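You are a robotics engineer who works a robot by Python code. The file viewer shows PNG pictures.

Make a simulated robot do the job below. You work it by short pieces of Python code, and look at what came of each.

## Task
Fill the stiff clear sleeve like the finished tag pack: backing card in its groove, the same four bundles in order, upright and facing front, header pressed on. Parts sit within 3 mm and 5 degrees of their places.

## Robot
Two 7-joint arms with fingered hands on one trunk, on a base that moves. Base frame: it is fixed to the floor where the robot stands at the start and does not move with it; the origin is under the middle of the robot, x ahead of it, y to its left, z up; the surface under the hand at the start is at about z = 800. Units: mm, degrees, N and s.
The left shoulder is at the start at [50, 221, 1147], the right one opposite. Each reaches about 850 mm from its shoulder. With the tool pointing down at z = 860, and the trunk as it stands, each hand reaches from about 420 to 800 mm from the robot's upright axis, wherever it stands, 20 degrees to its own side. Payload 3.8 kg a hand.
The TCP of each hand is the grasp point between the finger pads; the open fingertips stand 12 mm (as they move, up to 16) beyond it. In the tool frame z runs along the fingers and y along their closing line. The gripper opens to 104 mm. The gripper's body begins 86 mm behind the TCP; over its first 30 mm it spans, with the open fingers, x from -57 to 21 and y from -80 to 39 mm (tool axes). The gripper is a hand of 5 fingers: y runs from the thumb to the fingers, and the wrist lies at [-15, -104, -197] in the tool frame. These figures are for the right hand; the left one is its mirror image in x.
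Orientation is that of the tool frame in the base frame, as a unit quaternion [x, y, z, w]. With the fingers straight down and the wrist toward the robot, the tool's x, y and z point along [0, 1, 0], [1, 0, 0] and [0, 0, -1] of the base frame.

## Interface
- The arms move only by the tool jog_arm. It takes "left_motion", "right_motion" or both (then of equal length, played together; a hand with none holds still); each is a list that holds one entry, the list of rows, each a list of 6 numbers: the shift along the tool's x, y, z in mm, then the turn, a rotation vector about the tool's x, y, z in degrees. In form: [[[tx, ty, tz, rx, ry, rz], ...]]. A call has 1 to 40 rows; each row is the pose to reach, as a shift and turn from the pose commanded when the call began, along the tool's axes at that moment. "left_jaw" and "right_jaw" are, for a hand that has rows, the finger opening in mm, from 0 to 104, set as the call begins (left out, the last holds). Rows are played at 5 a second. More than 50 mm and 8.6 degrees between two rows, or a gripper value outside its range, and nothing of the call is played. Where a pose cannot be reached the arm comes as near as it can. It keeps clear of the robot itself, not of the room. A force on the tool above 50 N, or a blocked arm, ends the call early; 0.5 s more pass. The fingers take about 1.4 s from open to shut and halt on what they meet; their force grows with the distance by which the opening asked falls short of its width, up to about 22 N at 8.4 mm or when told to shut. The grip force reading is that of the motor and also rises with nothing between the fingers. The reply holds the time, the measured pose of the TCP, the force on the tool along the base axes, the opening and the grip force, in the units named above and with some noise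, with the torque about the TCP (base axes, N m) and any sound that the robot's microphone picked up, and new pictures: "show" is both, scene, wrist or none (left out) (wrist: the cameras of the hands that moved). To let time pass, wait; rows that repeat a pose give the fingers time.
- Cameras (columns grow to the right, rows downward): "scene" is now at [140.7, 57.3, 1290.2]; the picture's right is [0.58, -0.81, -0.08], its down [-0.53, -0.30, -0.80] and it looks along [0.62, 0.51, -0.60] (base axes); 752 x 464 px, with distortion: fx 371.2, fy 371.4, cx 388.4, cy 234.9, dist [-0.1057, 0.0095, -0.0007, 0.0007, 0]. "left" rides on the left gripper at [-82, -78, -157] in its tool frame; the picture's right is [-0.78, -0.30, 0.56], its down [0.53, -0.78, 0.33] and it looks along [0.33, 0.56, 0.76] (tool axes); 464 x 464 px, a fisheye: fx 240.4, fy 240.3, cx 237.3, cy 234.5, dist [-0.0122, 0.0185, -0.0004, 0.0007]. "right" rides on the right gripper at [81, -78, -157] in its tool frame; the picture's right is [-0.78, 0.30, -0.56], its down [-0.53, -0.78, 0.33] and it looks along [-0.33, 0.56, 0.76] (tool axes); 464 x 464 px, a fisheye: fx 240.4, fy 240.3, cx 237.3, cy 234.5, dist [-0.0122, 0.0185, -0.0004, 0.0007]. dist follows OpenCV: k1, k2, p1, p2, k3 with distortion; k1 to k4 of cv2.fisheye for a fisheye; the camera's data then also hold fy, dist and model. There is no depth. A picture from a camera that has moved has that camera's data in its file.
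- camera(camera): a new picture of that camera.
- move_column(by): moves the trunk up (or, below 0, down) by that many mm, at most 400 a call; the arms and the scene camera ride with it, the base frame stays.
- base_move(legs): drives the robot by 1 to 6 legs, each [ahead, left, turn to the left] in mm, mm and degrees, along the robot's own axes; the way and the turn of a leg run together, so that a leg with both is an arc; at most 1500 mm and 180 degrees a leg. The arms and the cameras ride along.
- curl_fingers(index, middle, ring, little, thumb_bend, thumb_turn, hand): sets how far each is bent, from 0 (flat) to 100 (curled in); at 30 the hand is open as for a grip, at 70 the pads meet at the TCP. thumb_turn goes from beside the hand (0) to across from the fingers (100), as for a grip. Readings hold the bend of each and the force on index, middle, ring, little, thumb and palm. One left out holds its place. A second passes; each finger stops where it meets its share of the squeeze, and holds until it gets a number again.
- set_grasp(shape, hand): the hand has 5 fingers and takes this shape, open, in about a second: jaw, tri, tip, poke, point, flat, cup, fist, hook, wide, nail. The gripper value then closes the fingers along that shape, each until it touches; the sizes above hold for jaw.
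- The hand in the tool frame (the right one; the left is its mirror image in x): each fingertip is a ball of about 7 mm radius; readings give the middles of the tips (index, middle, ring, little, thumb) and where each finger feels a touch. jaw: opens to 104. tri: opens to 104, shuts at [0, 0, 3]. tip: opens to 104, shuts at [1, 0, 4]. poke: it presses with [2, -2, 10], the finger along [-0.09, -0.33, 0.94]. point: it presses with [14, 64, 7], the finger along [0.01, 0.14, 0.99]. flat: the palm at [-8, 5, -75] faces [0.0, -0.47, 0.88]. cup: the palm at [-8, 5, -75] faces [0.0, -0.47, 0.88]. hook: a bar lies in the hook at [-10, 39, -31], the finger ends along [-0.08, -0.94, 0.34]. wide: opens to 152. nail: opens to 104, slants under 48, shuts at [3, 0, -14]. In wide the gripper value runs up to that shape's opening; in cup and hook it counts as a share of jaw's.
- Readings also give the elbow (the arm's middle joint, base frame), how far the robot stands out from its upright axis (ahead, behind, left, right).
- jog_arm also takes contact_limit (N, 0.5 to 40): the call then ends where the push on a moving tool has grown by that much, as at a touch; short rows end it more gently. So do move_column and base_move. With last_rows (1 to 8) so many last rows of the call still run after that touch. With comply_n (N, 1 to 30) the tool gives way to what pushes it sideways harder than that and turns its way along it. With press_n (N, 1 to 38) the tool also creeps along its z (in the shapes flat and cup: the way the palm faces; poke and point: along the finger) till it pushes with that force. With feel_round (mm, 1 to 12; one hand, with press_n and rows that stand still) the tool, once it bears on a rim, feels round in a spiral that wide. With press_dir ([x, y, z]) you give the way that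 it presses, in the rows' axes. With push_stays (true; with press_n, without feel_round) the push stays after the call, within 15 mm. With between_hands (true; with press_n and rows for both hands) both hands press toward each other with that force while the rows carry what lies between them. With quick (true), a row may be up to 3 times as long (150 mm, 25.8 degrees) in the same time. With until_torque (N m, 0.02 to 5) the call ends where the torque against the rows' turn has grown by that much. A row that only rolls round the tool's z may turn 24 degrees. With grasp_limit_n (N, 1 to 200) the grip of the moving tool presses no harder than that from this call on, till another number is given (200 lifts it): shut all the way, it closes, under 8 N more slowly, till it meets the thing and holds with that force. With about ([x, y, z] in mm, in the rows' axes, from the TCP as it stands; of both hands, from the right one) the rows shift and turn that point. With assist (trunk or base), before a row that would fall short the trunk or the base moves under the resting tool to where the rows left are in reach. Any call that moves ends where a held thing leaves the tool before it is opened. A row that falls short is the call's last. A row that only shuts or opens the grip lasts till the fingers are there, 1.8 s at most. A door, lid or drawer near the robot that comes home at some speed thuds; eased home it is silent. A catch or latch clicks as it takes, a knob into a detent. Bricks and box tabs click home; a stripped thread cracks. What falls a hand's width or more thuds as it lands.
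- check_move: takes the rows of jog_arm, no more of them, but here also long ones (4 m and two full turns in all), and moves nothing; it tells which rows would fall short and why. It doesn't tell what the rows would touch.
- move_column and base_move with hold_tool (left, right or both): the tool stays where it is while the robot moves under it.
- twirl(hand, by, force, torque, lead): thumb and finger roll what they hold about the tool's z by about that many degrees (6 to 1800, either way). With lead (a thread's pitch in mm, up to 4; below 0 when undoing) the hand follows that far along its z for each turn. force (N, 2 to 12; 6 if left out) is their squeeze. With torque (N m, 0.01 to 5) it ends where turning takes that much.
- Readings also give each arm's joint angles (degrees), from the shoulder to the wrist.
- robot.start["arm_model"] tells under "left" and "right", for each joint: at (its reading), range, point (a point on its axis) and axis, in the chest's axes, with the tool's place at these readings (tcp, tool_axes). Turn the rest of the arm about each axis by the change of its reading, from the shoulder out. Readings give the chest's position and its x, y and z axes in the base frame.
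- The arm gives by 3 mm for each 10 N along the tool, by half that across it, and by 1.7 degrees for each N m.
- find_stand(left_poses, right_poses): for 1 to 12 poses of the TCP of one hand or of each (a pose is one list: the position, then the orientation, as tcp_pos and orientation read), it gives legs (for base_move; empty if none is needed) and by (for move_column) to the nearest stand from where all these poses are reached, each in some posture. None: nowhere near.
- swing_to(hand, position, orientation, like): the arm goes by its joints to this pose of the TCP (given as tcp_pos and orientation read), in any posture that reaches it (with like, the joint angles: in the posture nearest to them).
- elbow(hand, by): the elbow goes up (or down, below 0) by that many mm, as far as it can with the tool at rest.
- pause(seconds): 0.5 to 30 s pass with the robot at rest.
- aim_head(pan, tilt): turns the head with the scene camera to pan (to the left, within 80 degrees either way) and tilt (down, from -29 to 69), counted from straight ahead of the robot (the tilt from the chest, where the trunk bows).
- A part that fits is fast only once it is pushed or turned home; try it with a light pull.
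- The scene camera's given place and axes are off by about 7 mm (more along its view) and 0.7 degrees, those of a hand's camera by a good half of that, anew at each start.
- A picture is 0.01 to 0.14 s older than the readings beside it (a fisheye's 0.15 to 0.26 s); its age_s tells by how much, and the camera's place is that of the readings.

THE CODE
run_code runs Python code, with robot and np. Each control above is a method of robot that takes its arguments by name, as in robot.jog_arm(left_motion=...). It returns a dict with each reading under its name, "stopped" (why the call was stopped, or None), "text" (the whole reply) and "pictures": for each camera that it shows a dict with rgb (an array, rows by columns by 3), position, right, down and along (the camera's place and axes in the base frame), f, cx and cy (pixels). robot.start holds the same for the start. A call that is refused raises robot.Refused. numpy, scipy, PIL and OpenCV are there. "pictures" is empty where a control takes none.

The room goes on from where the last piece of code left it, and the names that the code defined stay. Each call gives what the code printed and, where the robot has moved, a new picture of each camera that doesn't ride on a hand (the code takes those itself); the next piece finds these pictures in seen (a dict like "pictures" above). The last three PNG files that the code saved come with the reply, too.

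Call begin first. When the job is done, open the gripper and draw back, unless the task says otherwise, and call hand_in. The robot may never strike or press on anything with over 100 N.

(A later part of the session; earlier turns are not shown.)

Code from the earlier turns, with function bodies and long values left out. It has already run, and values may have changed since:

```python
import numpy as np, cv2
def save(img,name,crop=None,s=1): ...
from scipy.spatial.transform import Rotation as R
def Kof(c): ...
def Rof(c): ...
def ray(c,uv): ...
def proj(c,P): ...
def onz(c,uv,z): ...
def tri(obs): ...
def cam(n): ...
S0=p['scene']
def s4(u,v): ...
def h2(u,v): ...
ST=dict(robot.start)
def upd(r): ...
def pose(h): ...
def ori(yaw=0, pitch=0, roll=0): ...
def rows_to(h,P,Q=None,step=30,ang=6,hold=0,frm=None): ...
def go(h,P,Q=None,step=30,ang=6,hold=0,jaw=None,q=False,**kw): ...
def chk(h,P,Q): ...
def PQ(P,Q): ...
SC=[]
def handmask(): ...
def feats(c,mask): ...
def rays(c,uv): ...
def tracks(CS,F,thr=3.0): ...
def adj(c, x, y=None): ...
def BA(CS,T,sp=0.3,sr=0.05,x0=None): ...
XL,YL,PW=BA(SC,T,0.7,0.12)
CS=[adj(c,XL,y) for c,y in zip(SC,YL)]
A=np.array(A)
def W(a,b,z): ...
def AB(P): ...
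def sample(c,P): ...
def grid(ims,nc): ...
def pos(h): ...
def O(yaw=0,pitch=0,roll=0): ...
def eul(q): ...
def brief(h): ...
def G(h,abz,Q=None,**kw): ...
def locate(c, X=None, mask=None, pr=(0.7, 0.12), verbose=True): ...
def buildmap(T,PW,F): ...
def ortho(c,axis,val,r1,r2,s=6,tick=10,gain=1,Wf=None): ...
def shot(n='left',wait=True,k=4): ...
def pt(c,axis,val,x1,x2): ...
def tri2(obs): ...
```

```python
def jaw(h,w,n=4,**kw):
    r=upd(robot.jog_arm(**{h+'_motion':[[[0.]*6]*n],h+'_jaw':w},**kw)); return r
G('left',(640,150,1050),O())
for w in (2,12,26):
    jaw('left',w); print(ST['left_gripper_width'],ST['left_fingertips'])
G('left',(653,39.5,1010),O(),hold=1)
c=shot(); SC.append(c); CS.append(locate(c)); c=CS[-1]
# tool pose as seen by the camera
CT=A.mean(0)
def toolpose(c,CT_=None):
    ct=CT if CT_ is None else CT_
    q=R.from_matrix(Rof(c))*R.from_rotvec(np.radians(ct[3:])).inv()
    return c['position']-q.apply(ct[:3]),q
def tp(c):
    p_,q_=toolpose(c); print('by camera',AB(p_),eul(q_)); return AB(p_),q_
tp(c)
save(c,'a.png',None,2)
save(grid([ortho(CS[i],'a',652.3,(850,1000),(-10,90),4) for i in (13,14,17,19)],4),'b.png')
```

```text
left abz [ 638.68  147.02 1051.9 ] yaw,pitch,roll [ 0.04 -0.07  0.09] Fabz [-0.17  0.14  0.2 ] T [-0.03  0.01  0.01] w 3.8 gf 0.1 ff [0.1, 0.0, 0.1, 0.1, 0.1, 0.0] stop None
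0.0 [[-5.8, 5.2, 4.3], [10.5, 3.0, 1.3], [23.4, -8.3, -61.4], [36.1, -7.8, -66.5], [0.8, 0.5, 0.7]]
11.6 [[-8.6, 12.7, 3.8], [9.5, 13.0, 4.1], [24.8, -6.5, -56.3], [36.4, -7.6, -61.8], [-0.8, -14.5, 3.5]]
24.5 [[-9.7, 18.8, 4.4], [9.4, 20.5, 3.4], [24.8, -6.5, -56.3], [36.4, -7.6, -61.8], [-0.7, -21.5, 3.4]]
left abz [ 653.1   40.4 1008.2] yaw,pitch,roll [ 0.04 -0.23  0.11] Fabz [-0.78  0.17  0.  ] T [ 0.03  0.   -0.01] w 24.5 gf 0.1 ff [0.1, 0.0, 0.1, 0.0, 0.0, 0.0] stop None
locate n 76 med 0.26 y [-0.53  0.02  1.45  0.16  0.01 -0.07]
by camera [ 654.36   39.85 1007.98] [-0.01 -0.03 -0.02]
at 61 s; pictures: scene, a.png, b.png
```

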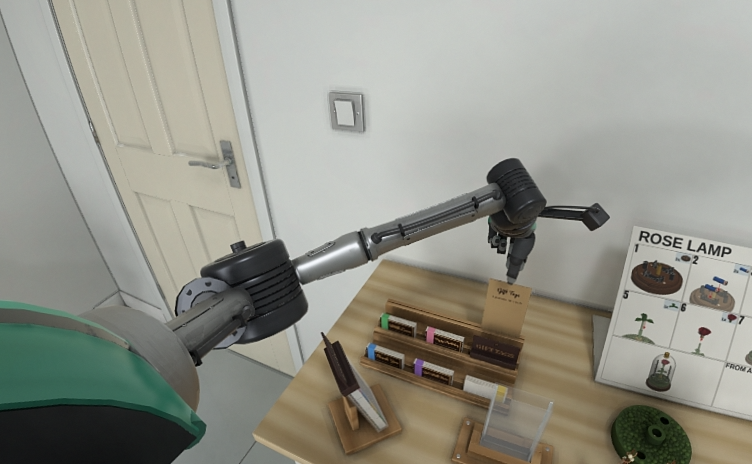

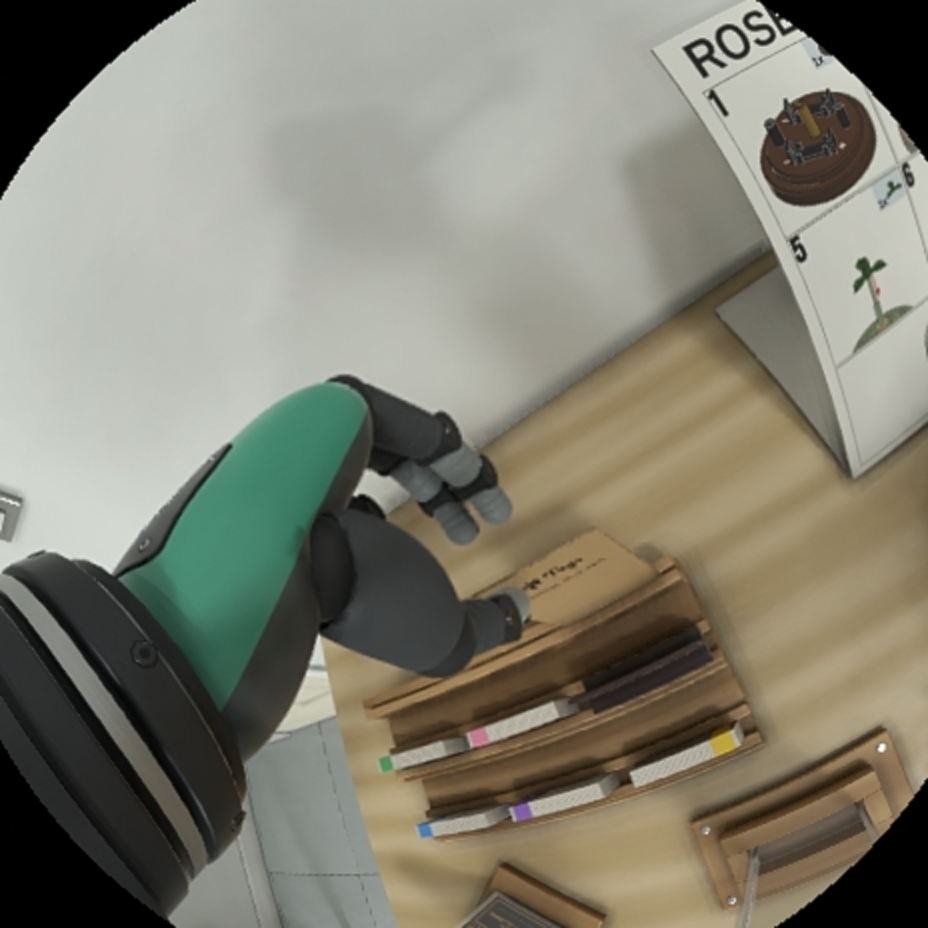

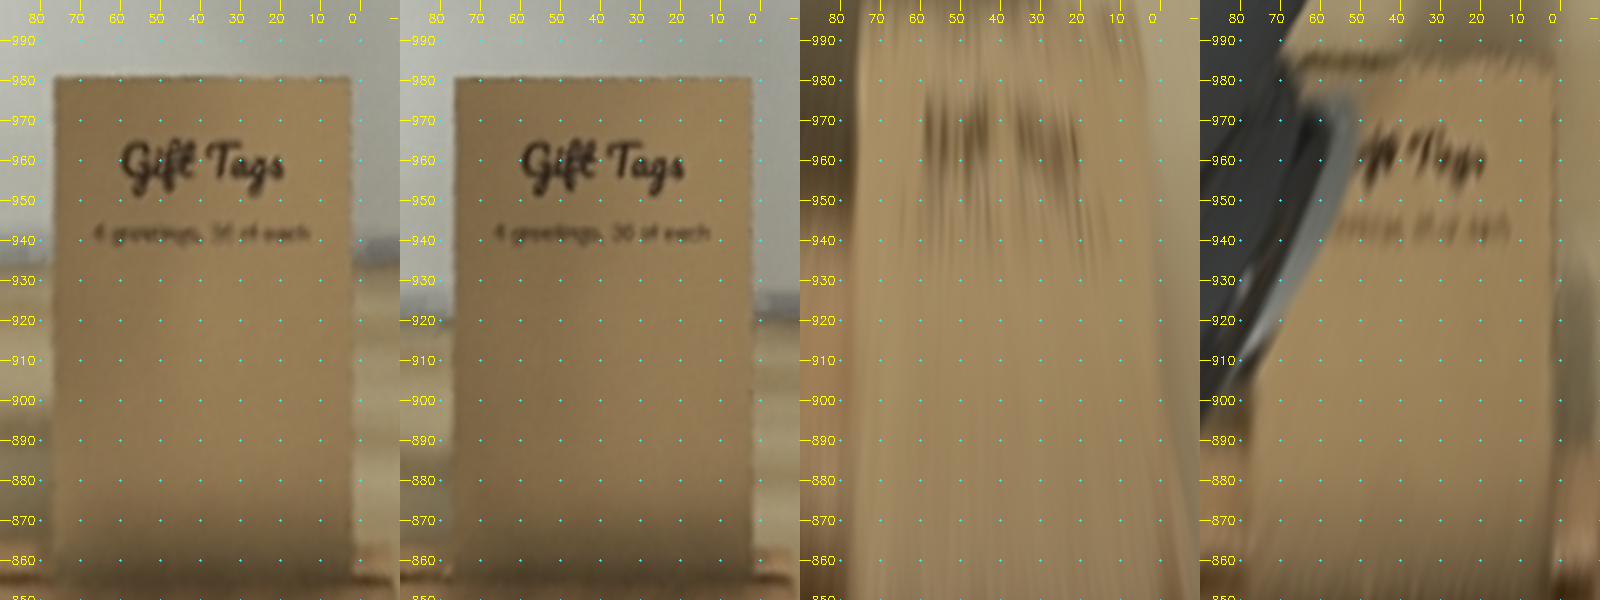

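```python
def rel(h,d,rot=(0,0,0),n=1,hold=0,q=False,about=None,**kw):
    # d, rot in table axes (a,b,z)
    p0,q0=pose(h); dt=q0.inv().apply(W(*d)); rt=q0.inv().apply(W(*rot))
    rows=[list(map(float,np.r_[dt,rt]*(i+1)/n)) for i in range(n)]; rows+= [rows[-1]]*hold
    if about is not None: kw['about']=list(map(float,q0.inv().apply(W(*about))))
    r=upd(robot.jog_arm(**{h+'_motion':[rows]},**kw))
    if not q or r['stopped']: brief(h)
    return r
def look(k=2,verbose=False):
    c0=shot(k=k); c=locate(c0,pr=(1.0,0.15),verbose=verbose); p_,q_=toolpose(c); c['tool']=(p_,q_)
    return c
def show(c,tag=''):
    p_,q_=c['tool']; print(tag,'cam',AB(p_),eul(q_),'| tcp',AB(c['tcp'][0]),eul(c['tcp'][1]))
G('left',(560,60,1030),O())
show(look())
for d in [(0.5,0,0)]*4+[(-0.5,0,0)]*4+[(0,0,-1)]*3+[(0,0,0)]*2:
    rel('left',d,q=True); show(look(),str(d))
```

```text
left abz [ 561.31   59.28 1031.  ] yaw,pitch,roll [ 0.04 -0.16  0.02] Fabz [-0.08  0.12 -0.2 ] T [0.01 0.02 0.01] w 24.6 gf 0.0 ff [0.1, 0.0, 0.0, 0.0, 0.0, 0.0] stop None
 cam [ 563.12   58.58 1031.29] [ 0.06 -0.18  0.04] | tcp [ 561.39   59.16 1031.  ] [ 0.04 -0.16  0.02]
(0.5, 0, 0) cam [ 563.28   59.11 1030.61] [ 0.06 -0.22  0.06] | tcp [ 564.03   58.59 1031.  ] [ 0.04 -0.16  0.02]
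(0.5, 0, 0) cam [ 563.85   58.27 1029.95] [ 0.05 -0.2   0.03] | tcp [ 562.96   57.9  1029.3 ] [ 0.04 -0.16  0.02]
(0.5, 0, 0) cam [ 563.84   58.28 1029.88] [ 0.05 -0.19  0.05] | tcp [ 562.96   57.9  1029.3 ] [ 0.04 -0.16  0.02]
(0.5, 0, 0) cam [ 563.83   58.35 1029.89] [ 0.05 -0.2   0.03] | tcp [ 562.96   57.9  1029.3 ] [ 0.04 -0.16  0.02]
(-0.5, 0, 0) cam [ 563.15   57.67 1029.48] [ 0.06 -0.2   0.05] | tcp [ 562.42   58.74 1028.8 ] [ 0.04 -0.16  0.02]
(-0.5, 0, 0) cam [ 562.88   58.54 1029.14] [ 0.05 -0.2   0.05] | tcp [ 561.2    58.29 1028.3 ] [ 0.04 -0.16  0.02]
(-0.5, 0, 0) cam [ 561.95   59.08 1029.38] [ 0.06 -0.17  0.06] | tcp [ 562.18   59.5  1029.3 ] [ 0.04 -0.16  0.02]
(-0.5, 0, 0) cam [ 561.88   58.91 1029.53] [ 0.05 -0.18  0.07] | tcp [ 562.16   59.41 1029.4 ] [ 0.04 -0.16  0.02]
(0, 0, -1) cam [ 562.09   58.98 1029.1 ] [ 0.06 -0.17  0.04] | tcp [ 561.33   58.87 1027.8 ] [ 0.04 -0.16  0.02]
(0, 0, -1) cam [ 562.21   58.77 1027.74] [ 0.05 -0.19  0.04] | tcp [ 561.31   58.77 1027.7 ] [ 0.04 -0.16  0.02]
(0, 0, -1) cam [ 562.43   58.77 1026.3 ] [ 0.06 -0.17  0.03] | tcp [ 562.2    58.17 1025.5 ] [ 0.04 -0.16  0.02]
(0, 0, 0) cam [ 562.34   58.7  1026.29] [ 0.06 -0.17  0.03] | tcp [ 562.2    58.17 1025.5 ] [ 0.04 -0.16  0.02]
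(0, 0, 0) cam [ 562.41   58.69 1026.3 ] [ 0.06 -0.19  0.03] | tcp [ 562.2    58.17 1025.5 ] [ 0.04 -0.16  0.02]
at 76 s; pictures: scene
```

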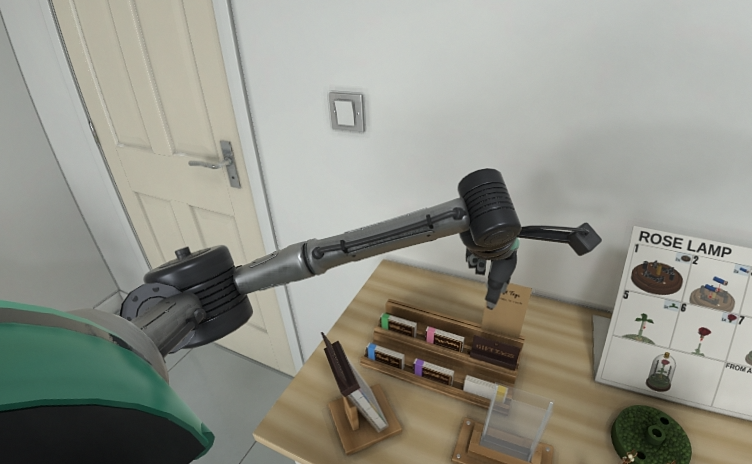

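```python
def servo(abz,Q,tol=0.6,atol=0.3,it=5,verbose=True,**kw):
    for i in range(it+1):
        c=look(); p_,q_=c['tool']; e=np.array(abz)-AB(p_); er=AB(np.degrees((Q*q_.inv()).as_rotvec()))
        if (np.abs(e)<=tol).all() and np.abs(er).max()<=atol or i==it: break
        n=int(max(1,np.ceil(np.linalg.norm(e)/15),np.ceil(np.linalg.norm(er)/4)))
        r=rel('left',e,er if np.abs(er).max()>atol*.6 else (0,0,0),n=n,q=True,**kw)
        if r['stopped']: c=look(); break
    if verbose: show(c,'servo %d'%i)
    return c
G('left',(652.5,39.2,1005),O(),jaw=26)
c=servo((653.5,39.2,998),O())
rel('left',(0,0,-24),n=4,contact_limit=3)
c=servo((653.5,39.2,974),O(),contact_limit=3)
print(ST['left_fingertips'],ST['left_elbow'])
save(c,'a.png',(180,180,400,400),4)
```

```text
left abz [ 653.56   38.76 1005.4 ] yaw,pitch,roll [ 0.04 -0.18 -0.14] Fabz [-0.22 -0.06 -0.2 ] T [-0.01  0.    0.  ] w 24.6 gf 0.0 ff [0.0, 0.0, 0.0, 0.1, 0.1, 0.0] stop None
servo 3 cam [654.06  39.49 998.1 ] [-0.04 -0.02  0.15] | tcp [653.05  39.69 998.8 ] [-0.12 -0.22  0.27]
left abz [653.34  38.71 975.1 ] yaw,pitch,roll [-0.12 -0.13  0.34] Fabz [-0.51  0.01  0.5 ] T [ 0.   -0.04  0.03] w 24.6 gf 0.0 ff [0.0, 0.0, 0.1, 0.0, 0.0, 0.0] stop None
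servo 1 cam [653.37  39.42 973.67] [-0.07 -0.12  0.14] | tcp [652.21  39.16 973.3 ] [-0.12 -0.22  0.27]
[[-8.8, 19.6, 3.9], [9.4, 20.5, 3.4], [24.8, -6.5, -56.3], [36.4, -7.6, -61.8], [-0.7, -21.5, 3.4]] [259.9, 356.7, 1132.6]
at 84 s; pictures: scene, a.png
```

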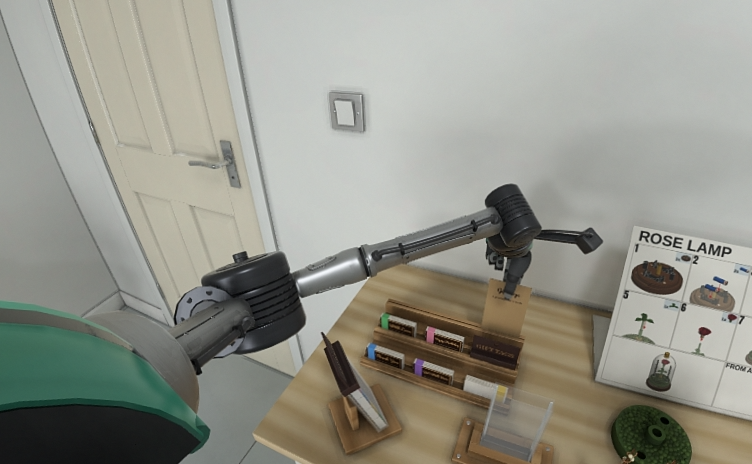

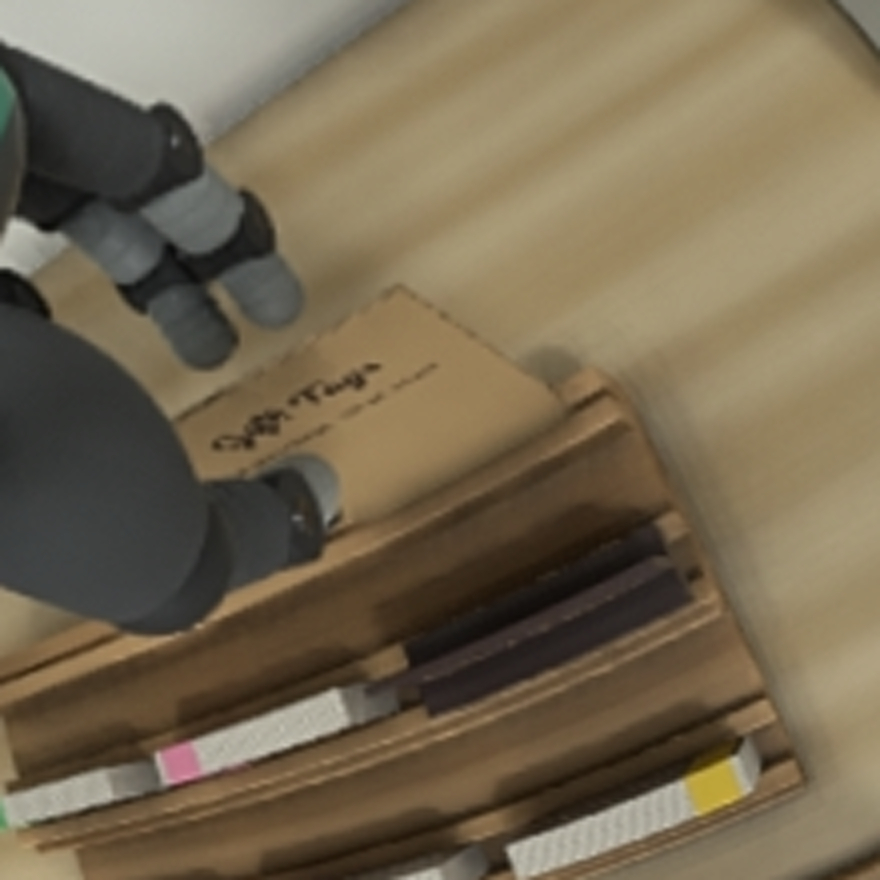

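```python
jaw('left',10,n=3,grasp_limit_n=7); print(ST['left_fingertips'])
r=jaw('left',0,n=8,grasp_limit_n=7); brief('left'); print(r['text'])
c=look(); show(c); CG0=c
save(c,'a.png',(180,180,400,400),4)
```

```text
[[-8.1, 11.7, 3.8], [9.1, 12.3, 4.5], [24.8, -6.5, -56.3], [36.4, -7.6, -61.8], [-0.1, -13.4, 3.0]]
left abz [652.31  39.14 973.4 ] yaw,pitch,roll [-0.12 -0.22  0.27] Fabz [0.09 0.39 1.3 ] T [0.04 0.   0.01] w 0.0 gf 7.1 ff [3.8, 3.5, 0.0, 0.1, 7.2, 0.0] stop None
time_s: 87.5
left_tcp_pos: [629.0, 177.2, 973.4]
left_orientation: [0.628, 0.778, 0.0, -0.003]
left_ft_force: [0.0, 0.4, 1.3]
left_mean force: [0.19, 0.0, -0.04]
left_torque: [0.04, 0.01, 0.01]
left_gripper_width: 0.0
left_gripper_force: 7.1
left_shape: tri
left_bend: [70.0, 70.0, 100.0, 100.0, 70.0, 100.0]
left_finger forces: [3.8, 3.5, 0.0, 0.1, 7.2, 0.0]
left_fingertips: [[-9.1, 5.8, 3.7], [9.1, 5.4, 3.6], [24.8, -6.3, -64.1], [36.5, -6.9, -68.1], [0.1, -6.5, 3.1]]
left_touch: [[-9.2, 1.7, 4.1], [9.5, 0.5, 4.5], -, -, [0.2, -0.7, 2.5]]
left_joint angles: [61.7, 32.0, -57.2, 81.2, 32.7, -76.6, 52.5]
left_elbow: [259.9, 356.7, 1132.6]
right_tcp_pos: [420.2, -230.8, 1218.5]
right_orientation: [0.707, 0.707, -0.001, 0.001]
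right_ft_force: [0.0, 0.6, 0.6]
right_mean force: [-0.01, 0.05, -0.05]
right_torque: [0.0, 0.03, 0.04]
right_gripper_width: 103.8
right_gripper_force: 0.0
right_shape: jaw
right_bend: [30.0, 30.0, 30.0, 30.0, 30.0, 97.0]
right_finger forces: [0.0, 0.0, 0.0, 0.0, 0.0, 0.0]
right_fingertips: [[5.7, 58.0, 2.5], [-10.6, 58.5, 4.0], [-27.9, 59.4, -0.6], [-42.3, 57.0, -19.2], [0.0, -59.0, 2.9]]
right_joint angles: [81.3, 66.4, -45.6, 126.1, -105.2, 99.1, -128.9]
right_elbow: [162.2, -482.3, 1245.7]
left joints allow a turn about the tool's z of: [90.0, -80.0]
trunk travel left (down, up): [-325.0, 131.0]
robot x, y, heading: [2.6, -2.5, 0.2]
stands out: [675.0, 316.0, 434.0, 556.0]
chest position: [-16.7, -0.0, 1252.9]
chest axes: [[0.9989, 0.0, -0.0474], [0.0, 1.0, 0.0], [0.0474, 0.0, 0.9989]]
head pan, tilt: [36.0, 30.3]
 cam [653.32  39.55 973.51] [-0.09 -0.02  0.09] | tcp [652.31  39.14 973.4 ] [-0.12 -0.22  0.27]
at 88 s; pictures: scene, a.png
```

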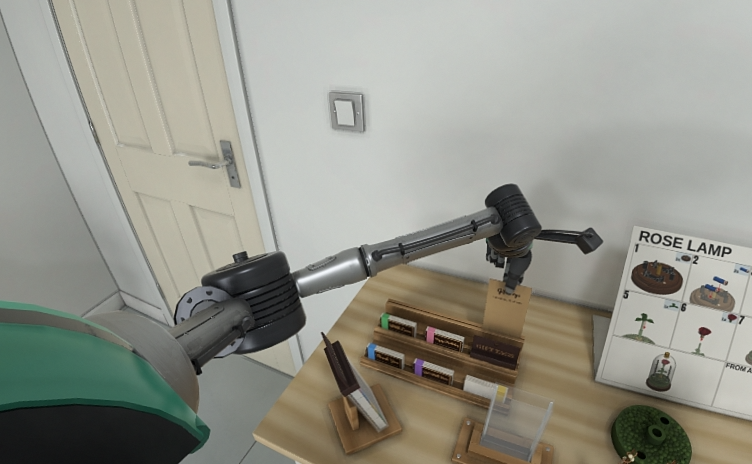

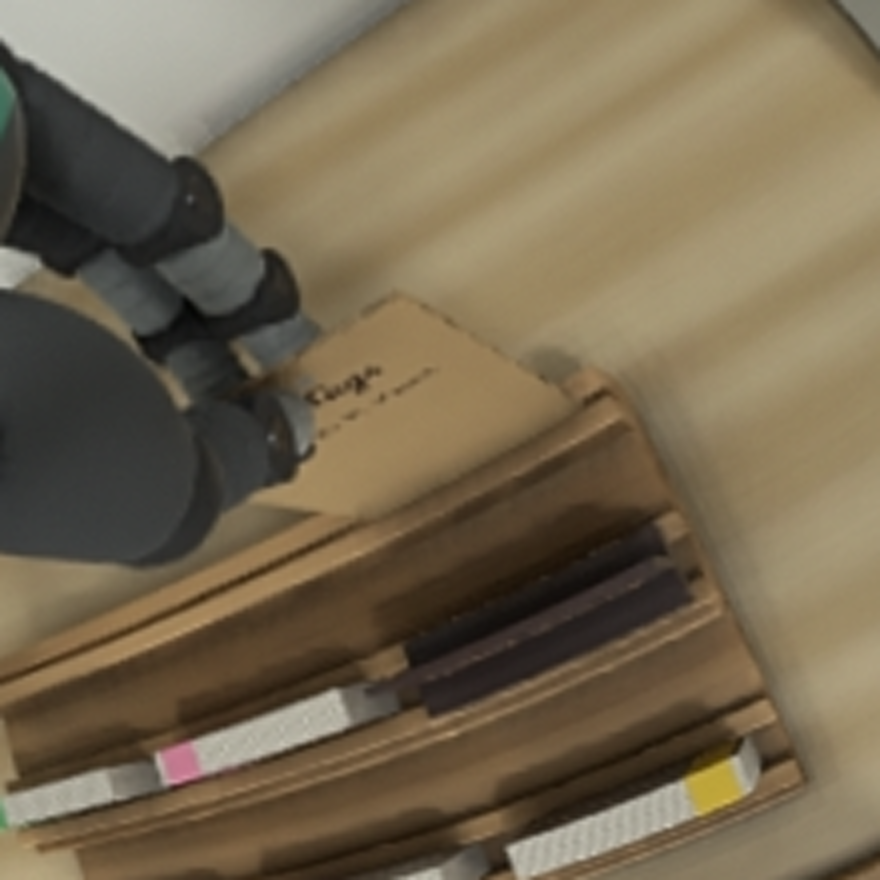

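```python
rel('left',(0,0,20),n=4,contact_limit=4)
rel('left',(0,0,30),n=4,contact_limit=4)
c=look(); show(c); CG1=c
save(c,'a.png',(180,180,400,400),4); print(ST['left_fingertips'],ST['left_touch'])
r=upd(robot.aim_head(pan=14,tilt=42))
```

```text
left abz [651.31  37.82 993.7 ] yaw,pitch,roll [-0.12 -0.13  0.34] Fabz [-1.36 -0.11  0.1 ] T [ 0.03 -0.01  0.02] w 0.0 gf 6.5 ff [3.9, 3.5, 0.0, 0.0, 7.3, 0.0] stop None
left abz [ 651.87   38.52 1024.4 ] yaw,pitch,roll [-0.12 -0.22  0.27] Fabz [ 0.07 -0.63  0.  ] T [-0.01  0.    0.02] w 0.0 gf 6.8 ff [3.8, 3.4, 0.0, 0.1, 7.3, 0.0] stop None
 cam [ 652.63   38.01 1022.94] [ 0.13 -0.06  0.35] | tcp [ 651.89   38.61 1024.2 ] [-0.12 -0.22  0.27]
[[-9.1, 5.8, 3.7], [9.1, 5.4, 3.6], [24.9, -3.8, -64.0], [36.8, -5.7, -69.2], [0.1, -6.5, 3.1]] [[-9.2, 1.1, 3.9], [9.1, 1.1, 3.9], None, None, [0.2, -1.1, 3.1]]
at 93 s; pictures: scene, a.png
```

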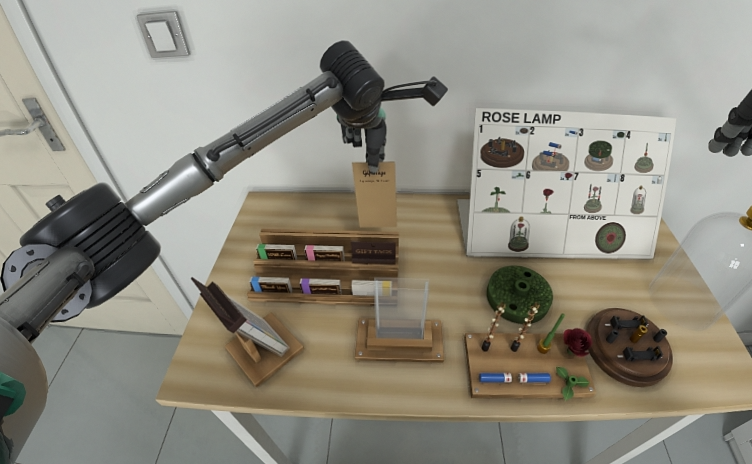

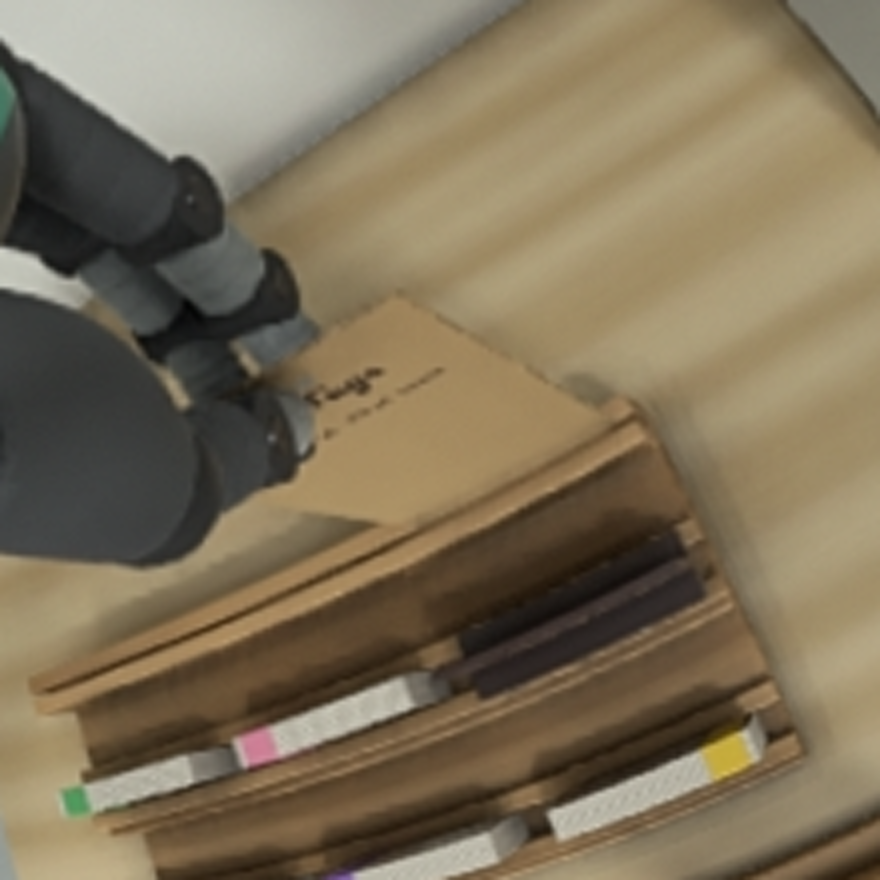

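```python
rel('left',(0,0,30),n=3,contact_limit=4)
r=upd(robot.move_column(by=110)); brief('left'); print(ST['trunk travel left (down, up)'],ST['chest position'])
print(chk('left',W(448,-13,1110),O()))
print(chk('left',W(448,-13,965),O()))
c=look(); show(c); CG2=c
save(c,'a.png',(180,180,400,400),4)
```

```text
left abz [ 651.35   38.94 1054.4 ] yaw,pitch,roll [-0.12 -0.22  0.27] Fabz [-0.84 -1.04 -0.4 ] T [ 0.02  0.02 -0.02] w 0.0 gf 7.0 ff [3.3, 3.4, 0.0, 0.0, 6.7, 0.1] stop None
left abz [ 652.    39.1 1162.6] yaw,pitch,roll [-0.12 -0.22  0.27] Fabz [ 0.11 -0.43 -0.6 ] T [ 0.02 -0.01  0.03] w 0.0 gf 7.0 ff [3.4, 3.4, 0.0, 0.0, 6.7, 0.0] stop None
[-435.0, 21.0] [-28.3, -1.4, 1364.9]
every row is in reach
left fingertips at the last pose, as now bent (base frame): [[448.0, 75.0, 1107.0], [445.0, 92.0, 1107.0], [431.0, 106.0, 1176.0], [428.0, 118.0, 1181.0], [435.0, 80.0, 1108.0]]
every row is in reach
left fingertips at the last pose, as now bent (base frame): [[448.0, 75.0, 962.0], [445.0, 92.0, 962.0], [431.0, 106.0, 1031.0], [428.0, 118.0, 1036.0], [435.0, 80.0, 963.0]]
 cam [ 652.59   39.47 1162.31] [ 0.07 -0.2   0.32] | tcp [ 651.75   39.36 1162.9 ] [-0.12 -0.22  0.27]
at 97 s; pictures: scene, a.png
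```

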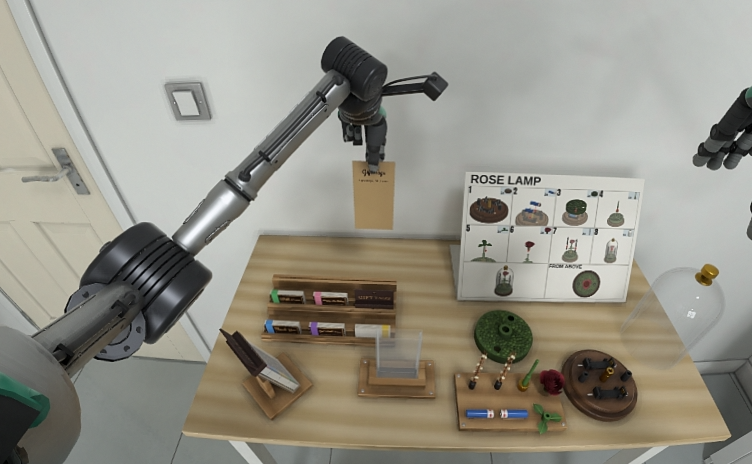

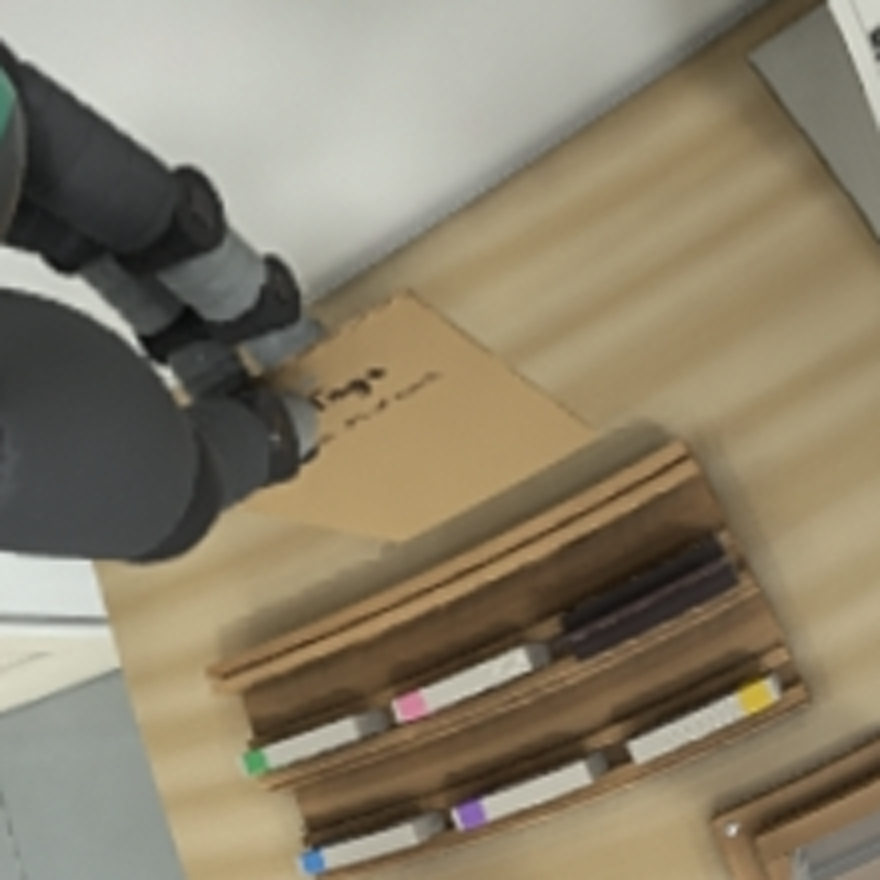

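```python
print('dome knob',tri2([(CS[10],h2(887,203)),(CS[11],h2(841,497))]))
print('poster TL',tri2([(CS[10],h2(486,217)),(CS[11],h2(536,316)),(CS[4],h2(520,52))]))
print('poster BL',tri2([(CS[10],h2(622,483)),(CS[4],h2(714,336))]))
print('sample head L/R',tri2([(CS[3],h2(352,822)),(CS[2],h2(411,838)),(CS[1],h2(467,892))]),tri2([(CS[3],h2(446,901)),(CS[4],h2(311,839))]))
m=AB(PW); s=m[(m[:,1]<-100)&(m[:,0]<580)]; print(s[np.argsort(-s[:,2])[:8]])
G('left',(500,-13,1160),O())
r=upd(robot.set_grasp(shape='fist',hand='right')); brief('right')
print(chk('right',W(480,-220,1150),O(0,0,30)))
print(chk('right',W(526,-140,970),O(0,0,45)))
```

```text
dome knob (array([ 529.5 , -579.12, 1039.76]), [[0.3, 0.1], [-0.2, -0.2]])
poster TL (array([ 789.34, -152.48, 1065.91]), [[0.4, 0.3], [-0.2, -0.2], [-0.2, -0.2]])
poster BL (array([ 647.24, -157.68,  799.35]), [[0.2, 0.2], [-0.2, -0.3]])
sample head L/R (array([414.95, 277.31, 996.71]), [[-0.2, 0.1], [-0.2, -0.1], [0.4, -0.2]]) (array([357.41, 220.11, 992.09]), [[0.2, -0.5], [-0.2, 0.4]])
[[ 540.79 -244.31  836.05]
 [ 364.03 -211.11  827.86]
 [ 578.57 -284.73  825.31]
 [ 488.34 -221.8   823.41]
 [ 572.21 -194.43  819.92]
 [ 501.97 -223.2   819.54]
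 [ 339.48 -136.53  818.95]
 [ 494.19 -198.12  803.04]]
left abz [ 499.67  -12.22 1160.7 ] yaw,pitch,roll [0.04 0.27 0.22] Fabz [-1.05  0.33  0.8 ] T [ 0.    0.01 -0.02] w 0.0 gf 7.2 ff [3.9, 3.3, 0.0, 0.0, 7.2, 0.1] stop None
right abz [ 360.54 -314.22 1327.3 ] yaw,pitch,roll [-12.3   -0.    -0.16] Fabz [-1.    1.04  0.5 ] T [-0.   -0.02  0.  ] w 0.0 gf 0.1 ff [0.1, 0.0, 0.0, 0.1, 0.1, 0.0] stop None
every row is in reach
right fingertips at the last pose, as now bent (base frame): [[515.0, -135.0, 1202.0], [516.0, -148.0, 1192.0], [517.0, -165.0, 1191.0], [519.0, -176.0, 1186.0], [536.0, -99.0, 1180.0]]
every row is in reach
right fingertips at the last pose, as now bent (base frame): [[546.0, -58.0, 1015.0], [546.0, -68.0, 1002.0], [547.0, -84.0, 997.0], [548.0, -94.0, 989.0], [566.0, -18.0, 1001.0]]
at 100 s; pictures: scene
```

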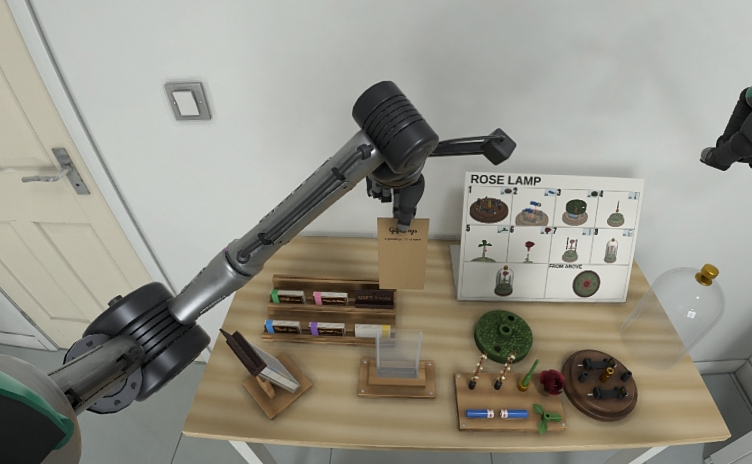

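```python
RC=[]
for P,Q in [((440,-300,1200),O(0,0,10)),((500,-250,1080),O(0,0,35)),((526,-170,1000),O(0,0,45))]:
    t=chk('right',W(*P),Q); print(t.split('\n')[0])
    if not t.startswith('every'): break
    G('right',P,Q,contact_limit=8); print(AB(ST['right_elbow']),ST['right_joint angles'])
    RC.append(shot('right')); print(AB(RC[-1]['position']))
    save(RC[-1],f'r{len(RC)}.png',None,2)
```

```text
every row is in reach
right abz [ 442.17 -298.45 1201.3 ] yaw,pitch,roll [-0.01 -0.14 10.05] Fabz [ 0.54 -0.32  0.  ] T [-0.01  0.01  0.01] w 0.0 gf 0.1 ff [0.0, 0.0, 0.0, 0.0, 0.1, 0.0] stop None
[  55.44 -487.4  1301.  ] [59.4, 61.1, -49.1, 112.0, -110.9, 71.4, -144.6]
[ 364.49 -245.38 1371.  ]
every row is in reach
right abz [ 497.6  -248.92 1079.2 ] yaw,pitch,roll [ 0.12  0.26 34.99] Fabz [-0.25 -0.66  0.4 ] T [ 0.    0.   -0.01] w 0.0 gf 0.1 ff [0.1, 0.0, 0.0, 0.1, 0.1, 0.0] stop None
[  73.8  -455.78 1231.3 ] [44.5, 49.5, -49.9, 91.3, -98.4, 46.4, -156.6]
[ 419.76 -272.17 1252.8 ]
every row is in reach
right abz [ 527.2  -171.34 1001.6 ] yaw,pitch,roll [-0.32 -0.56 45.11] Fabz [ 0.17 -0.65  0.9 ] T [-0.01 -0.01  0.  ] w 0.0 gf 0.1 ff [0.0, 0.1, 0.1, 0.1, 0.0, 0.0] stop None
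[ 105.18 -395.89 1179.8 ] [40.0, 34.1, -51.8, 75.9, -93.2, 37.5, -166.1]
[ 449.81 -224.47 1170.  ]
at 119 s; pictures: scene, r1.png, r2.png, r3.png
```

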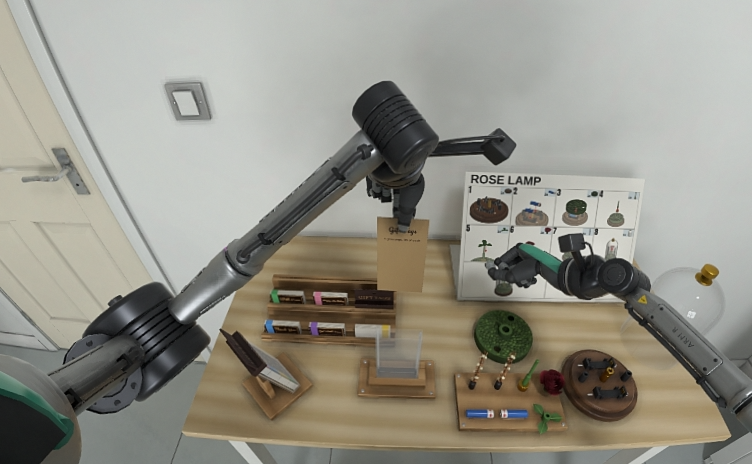

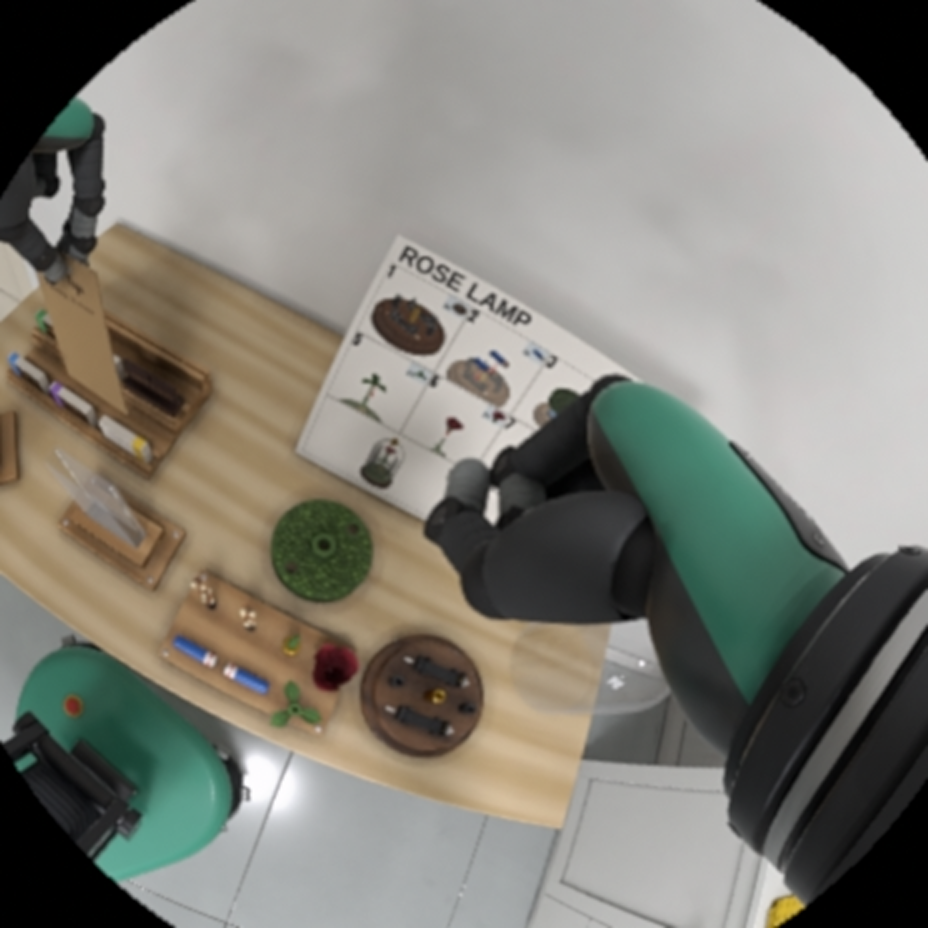

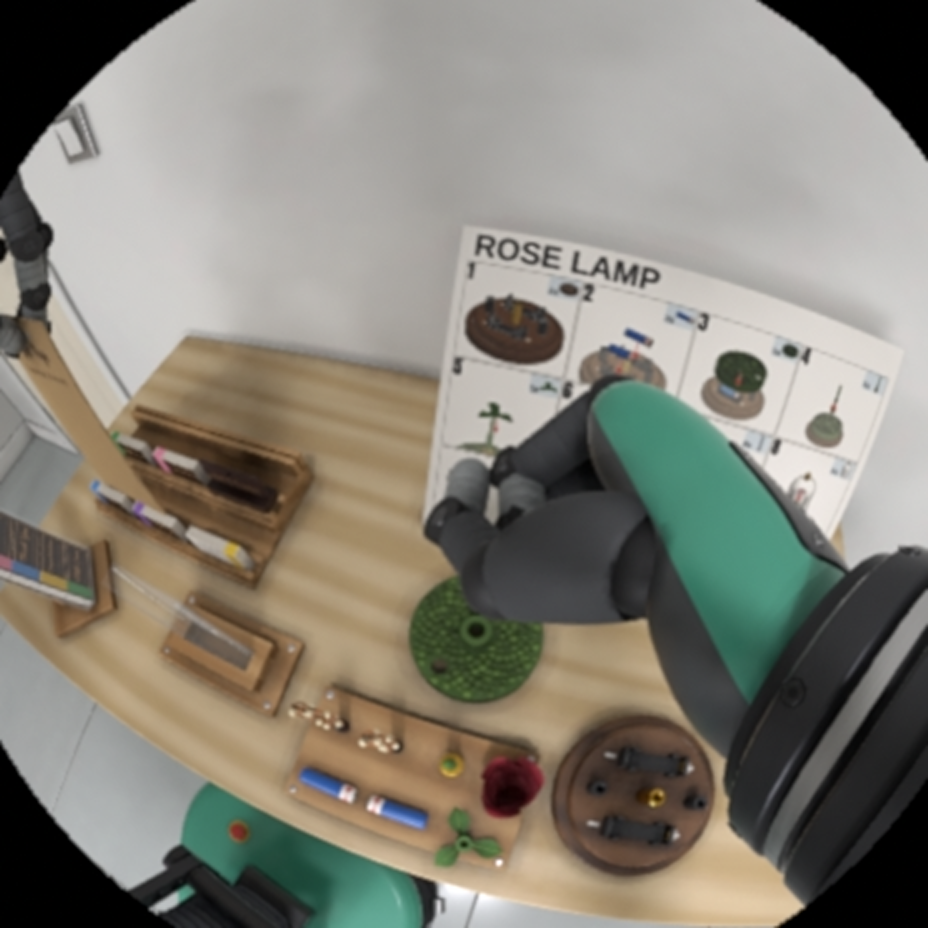

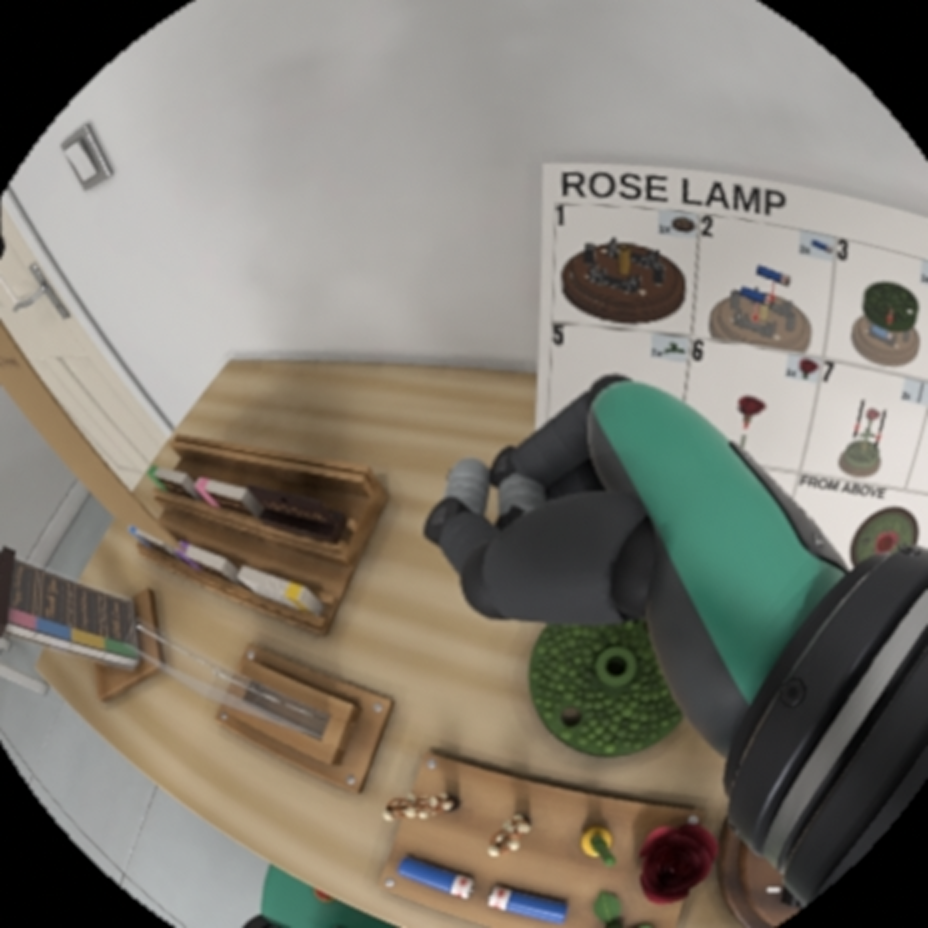

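```python
MR=np.zeros((464,464),np.uint8); cv2.circle(MR,(237,234),255,255,-1)
cv2.fillPoly(MR,[np.array([(464,268),(420,272),(370,210),(310,180),(245,218),(225,225),(205,262),(235,315),(315,315),(355,380),(370,430),(400,464),(464,464)])],0)
P,Q=(526,-125,945),O(0,0,48)
t=chk('right',W(*P),Q); print(t.split('\n')[0])
if t.startswith('every'):
    G('right',P,Q,contact_limit=5); print(AB(ST['right_elbow']),ST['right_joint angles'])
    RC.append(shot('right'))
for c in RC: x=locate(c,np.zeros(6),MR,pr=(5,0.7))
MS=np.full((464,752),255,np.uint8)
S1=shot('scene'); x=locate(S1,np.zeros(6),MS,pr=(8,1)); x=locate(S0,np.zeros(6),MS,pr=(8,1))
save(RC[-1],'a.png',None,2)
```

```text
right hand would fall short: row 2 (row 2: joint 7 at its end (1 is at the shoulder); short by 15.0 mm and 1.0 degrees; another posture of the arm reaches the last pose; with assist the robot looks for a place from which the rows are in reach)
locate n 88 med 0.42 y [ 2.12 -1.45  4.54 -0.28  0.01  0.28]
locate n 96 med 0.33 y [ 3.41 -1.43  4.8  -0.22 -0.08  0.11]
locate n 120 med 0.39 y [ 2.39  0.35  4.84 -0.25  0.08  0.13]
locate n 78 med 0.26 y [ 2.87 -8.64 -4.11 -0.45  0.39 -0.38]
locate n 127 med 0.34 y [ 5.02 -4.92 -3.65 -0.27  0.29 -0.36]
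at 120 s; pictures: scene, a.png
```

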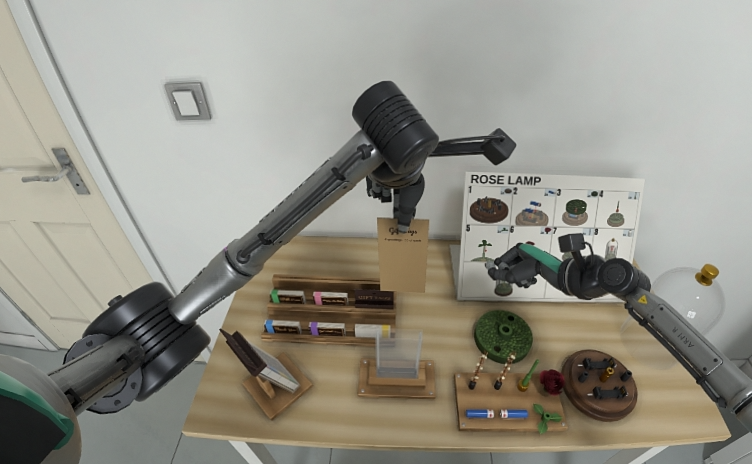

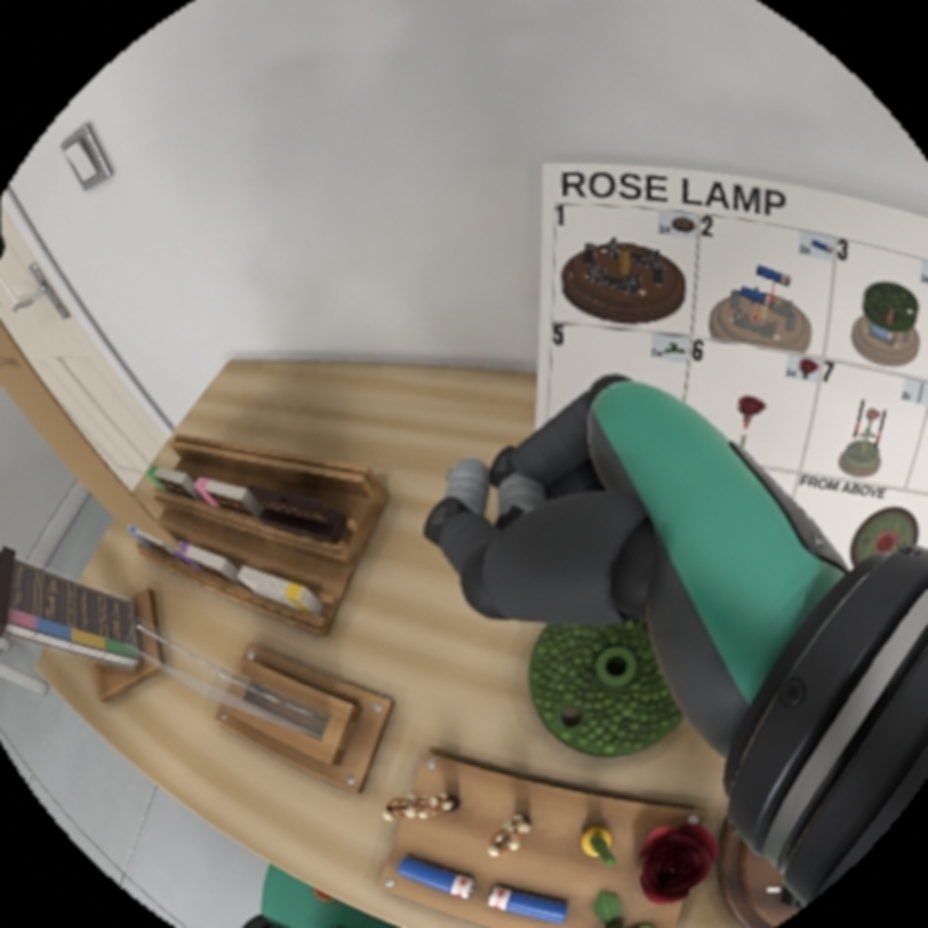

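```python
XR=np.array([2.6,-0.9,4.7,-0.25,0,0.17]); XS=np.array([4.,-6.5,-3.9,-.35,.34,-.37])
c=adj(RC[-1],XR); CR=c['tcp'][1].inv().apply(c['position']-c['tcp'][0]); print(CR)
def rcam_tcp(cam_abz,Q): return AB(W(*cam_abz)-Q.apply(CR))
for e in [(-15,0,48),(15,0,48),(0,-15,48),(0,15,48),(0,0,35),(15,0,35),(15,-15,45)]:
    Q=O(*e);P=rcam_tcp((448,-170,1105),Q); print(e,P,chk('right',W(*P),Q).split('\n')[0][:110])
G('left',(447,-13,1135),O(),step=20)
```

```text
[  78.11  -73.74 -154.49]
(-15, 0, 48) [ 535.42 -128.67  943.58] every row is in reach
(15, 0, 48) [503.04 -90.5  943.58] right hand would fall short: row 1, 2, 3 (row 1: joint 7 at its end (1 is at the shoulder); short by 8.0 mm an
(0, -15, 48) [479.24 -97.19 934.33] right hand would fall short: row 3 (row 3: joint 7 at its end (1 is at the shoulder); short by 32.0 mm and 4.0
(0, 15, 48) [ 559.21 -125.55  959.88] every row is in reach
(0, 0, 35) [ 521.74 -145.37  933.65] every row is in reach
(15, 0, 35) [ 512.85 -127.12  933.65] right hand would fall short: row 2, 3 (row 2: joint 7 at its end (1 is at the shoulder); short by 28.0 mm and 
(15, -15, 45) [ 461.67 -100.3   930.76] right hand would fall short: row 2, 3, 4 (row 2: joint 7 at its end (1 is at the shoulder); short by 31.0 mm a
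left abz [ 445.87  -13.9  1134.9 ] yaw,pitch,roll [ 0.04 -0.29 -0.38] Fabz [ 0.09 -0.53  0.1 ] T [-0.   -0.02 -0.01] w 0.0 gf 6.6 ff [3.6, 2.9, 0.0, 0.0, 6.4, 0.0] stop None
at 121 s; pictures: scene
```

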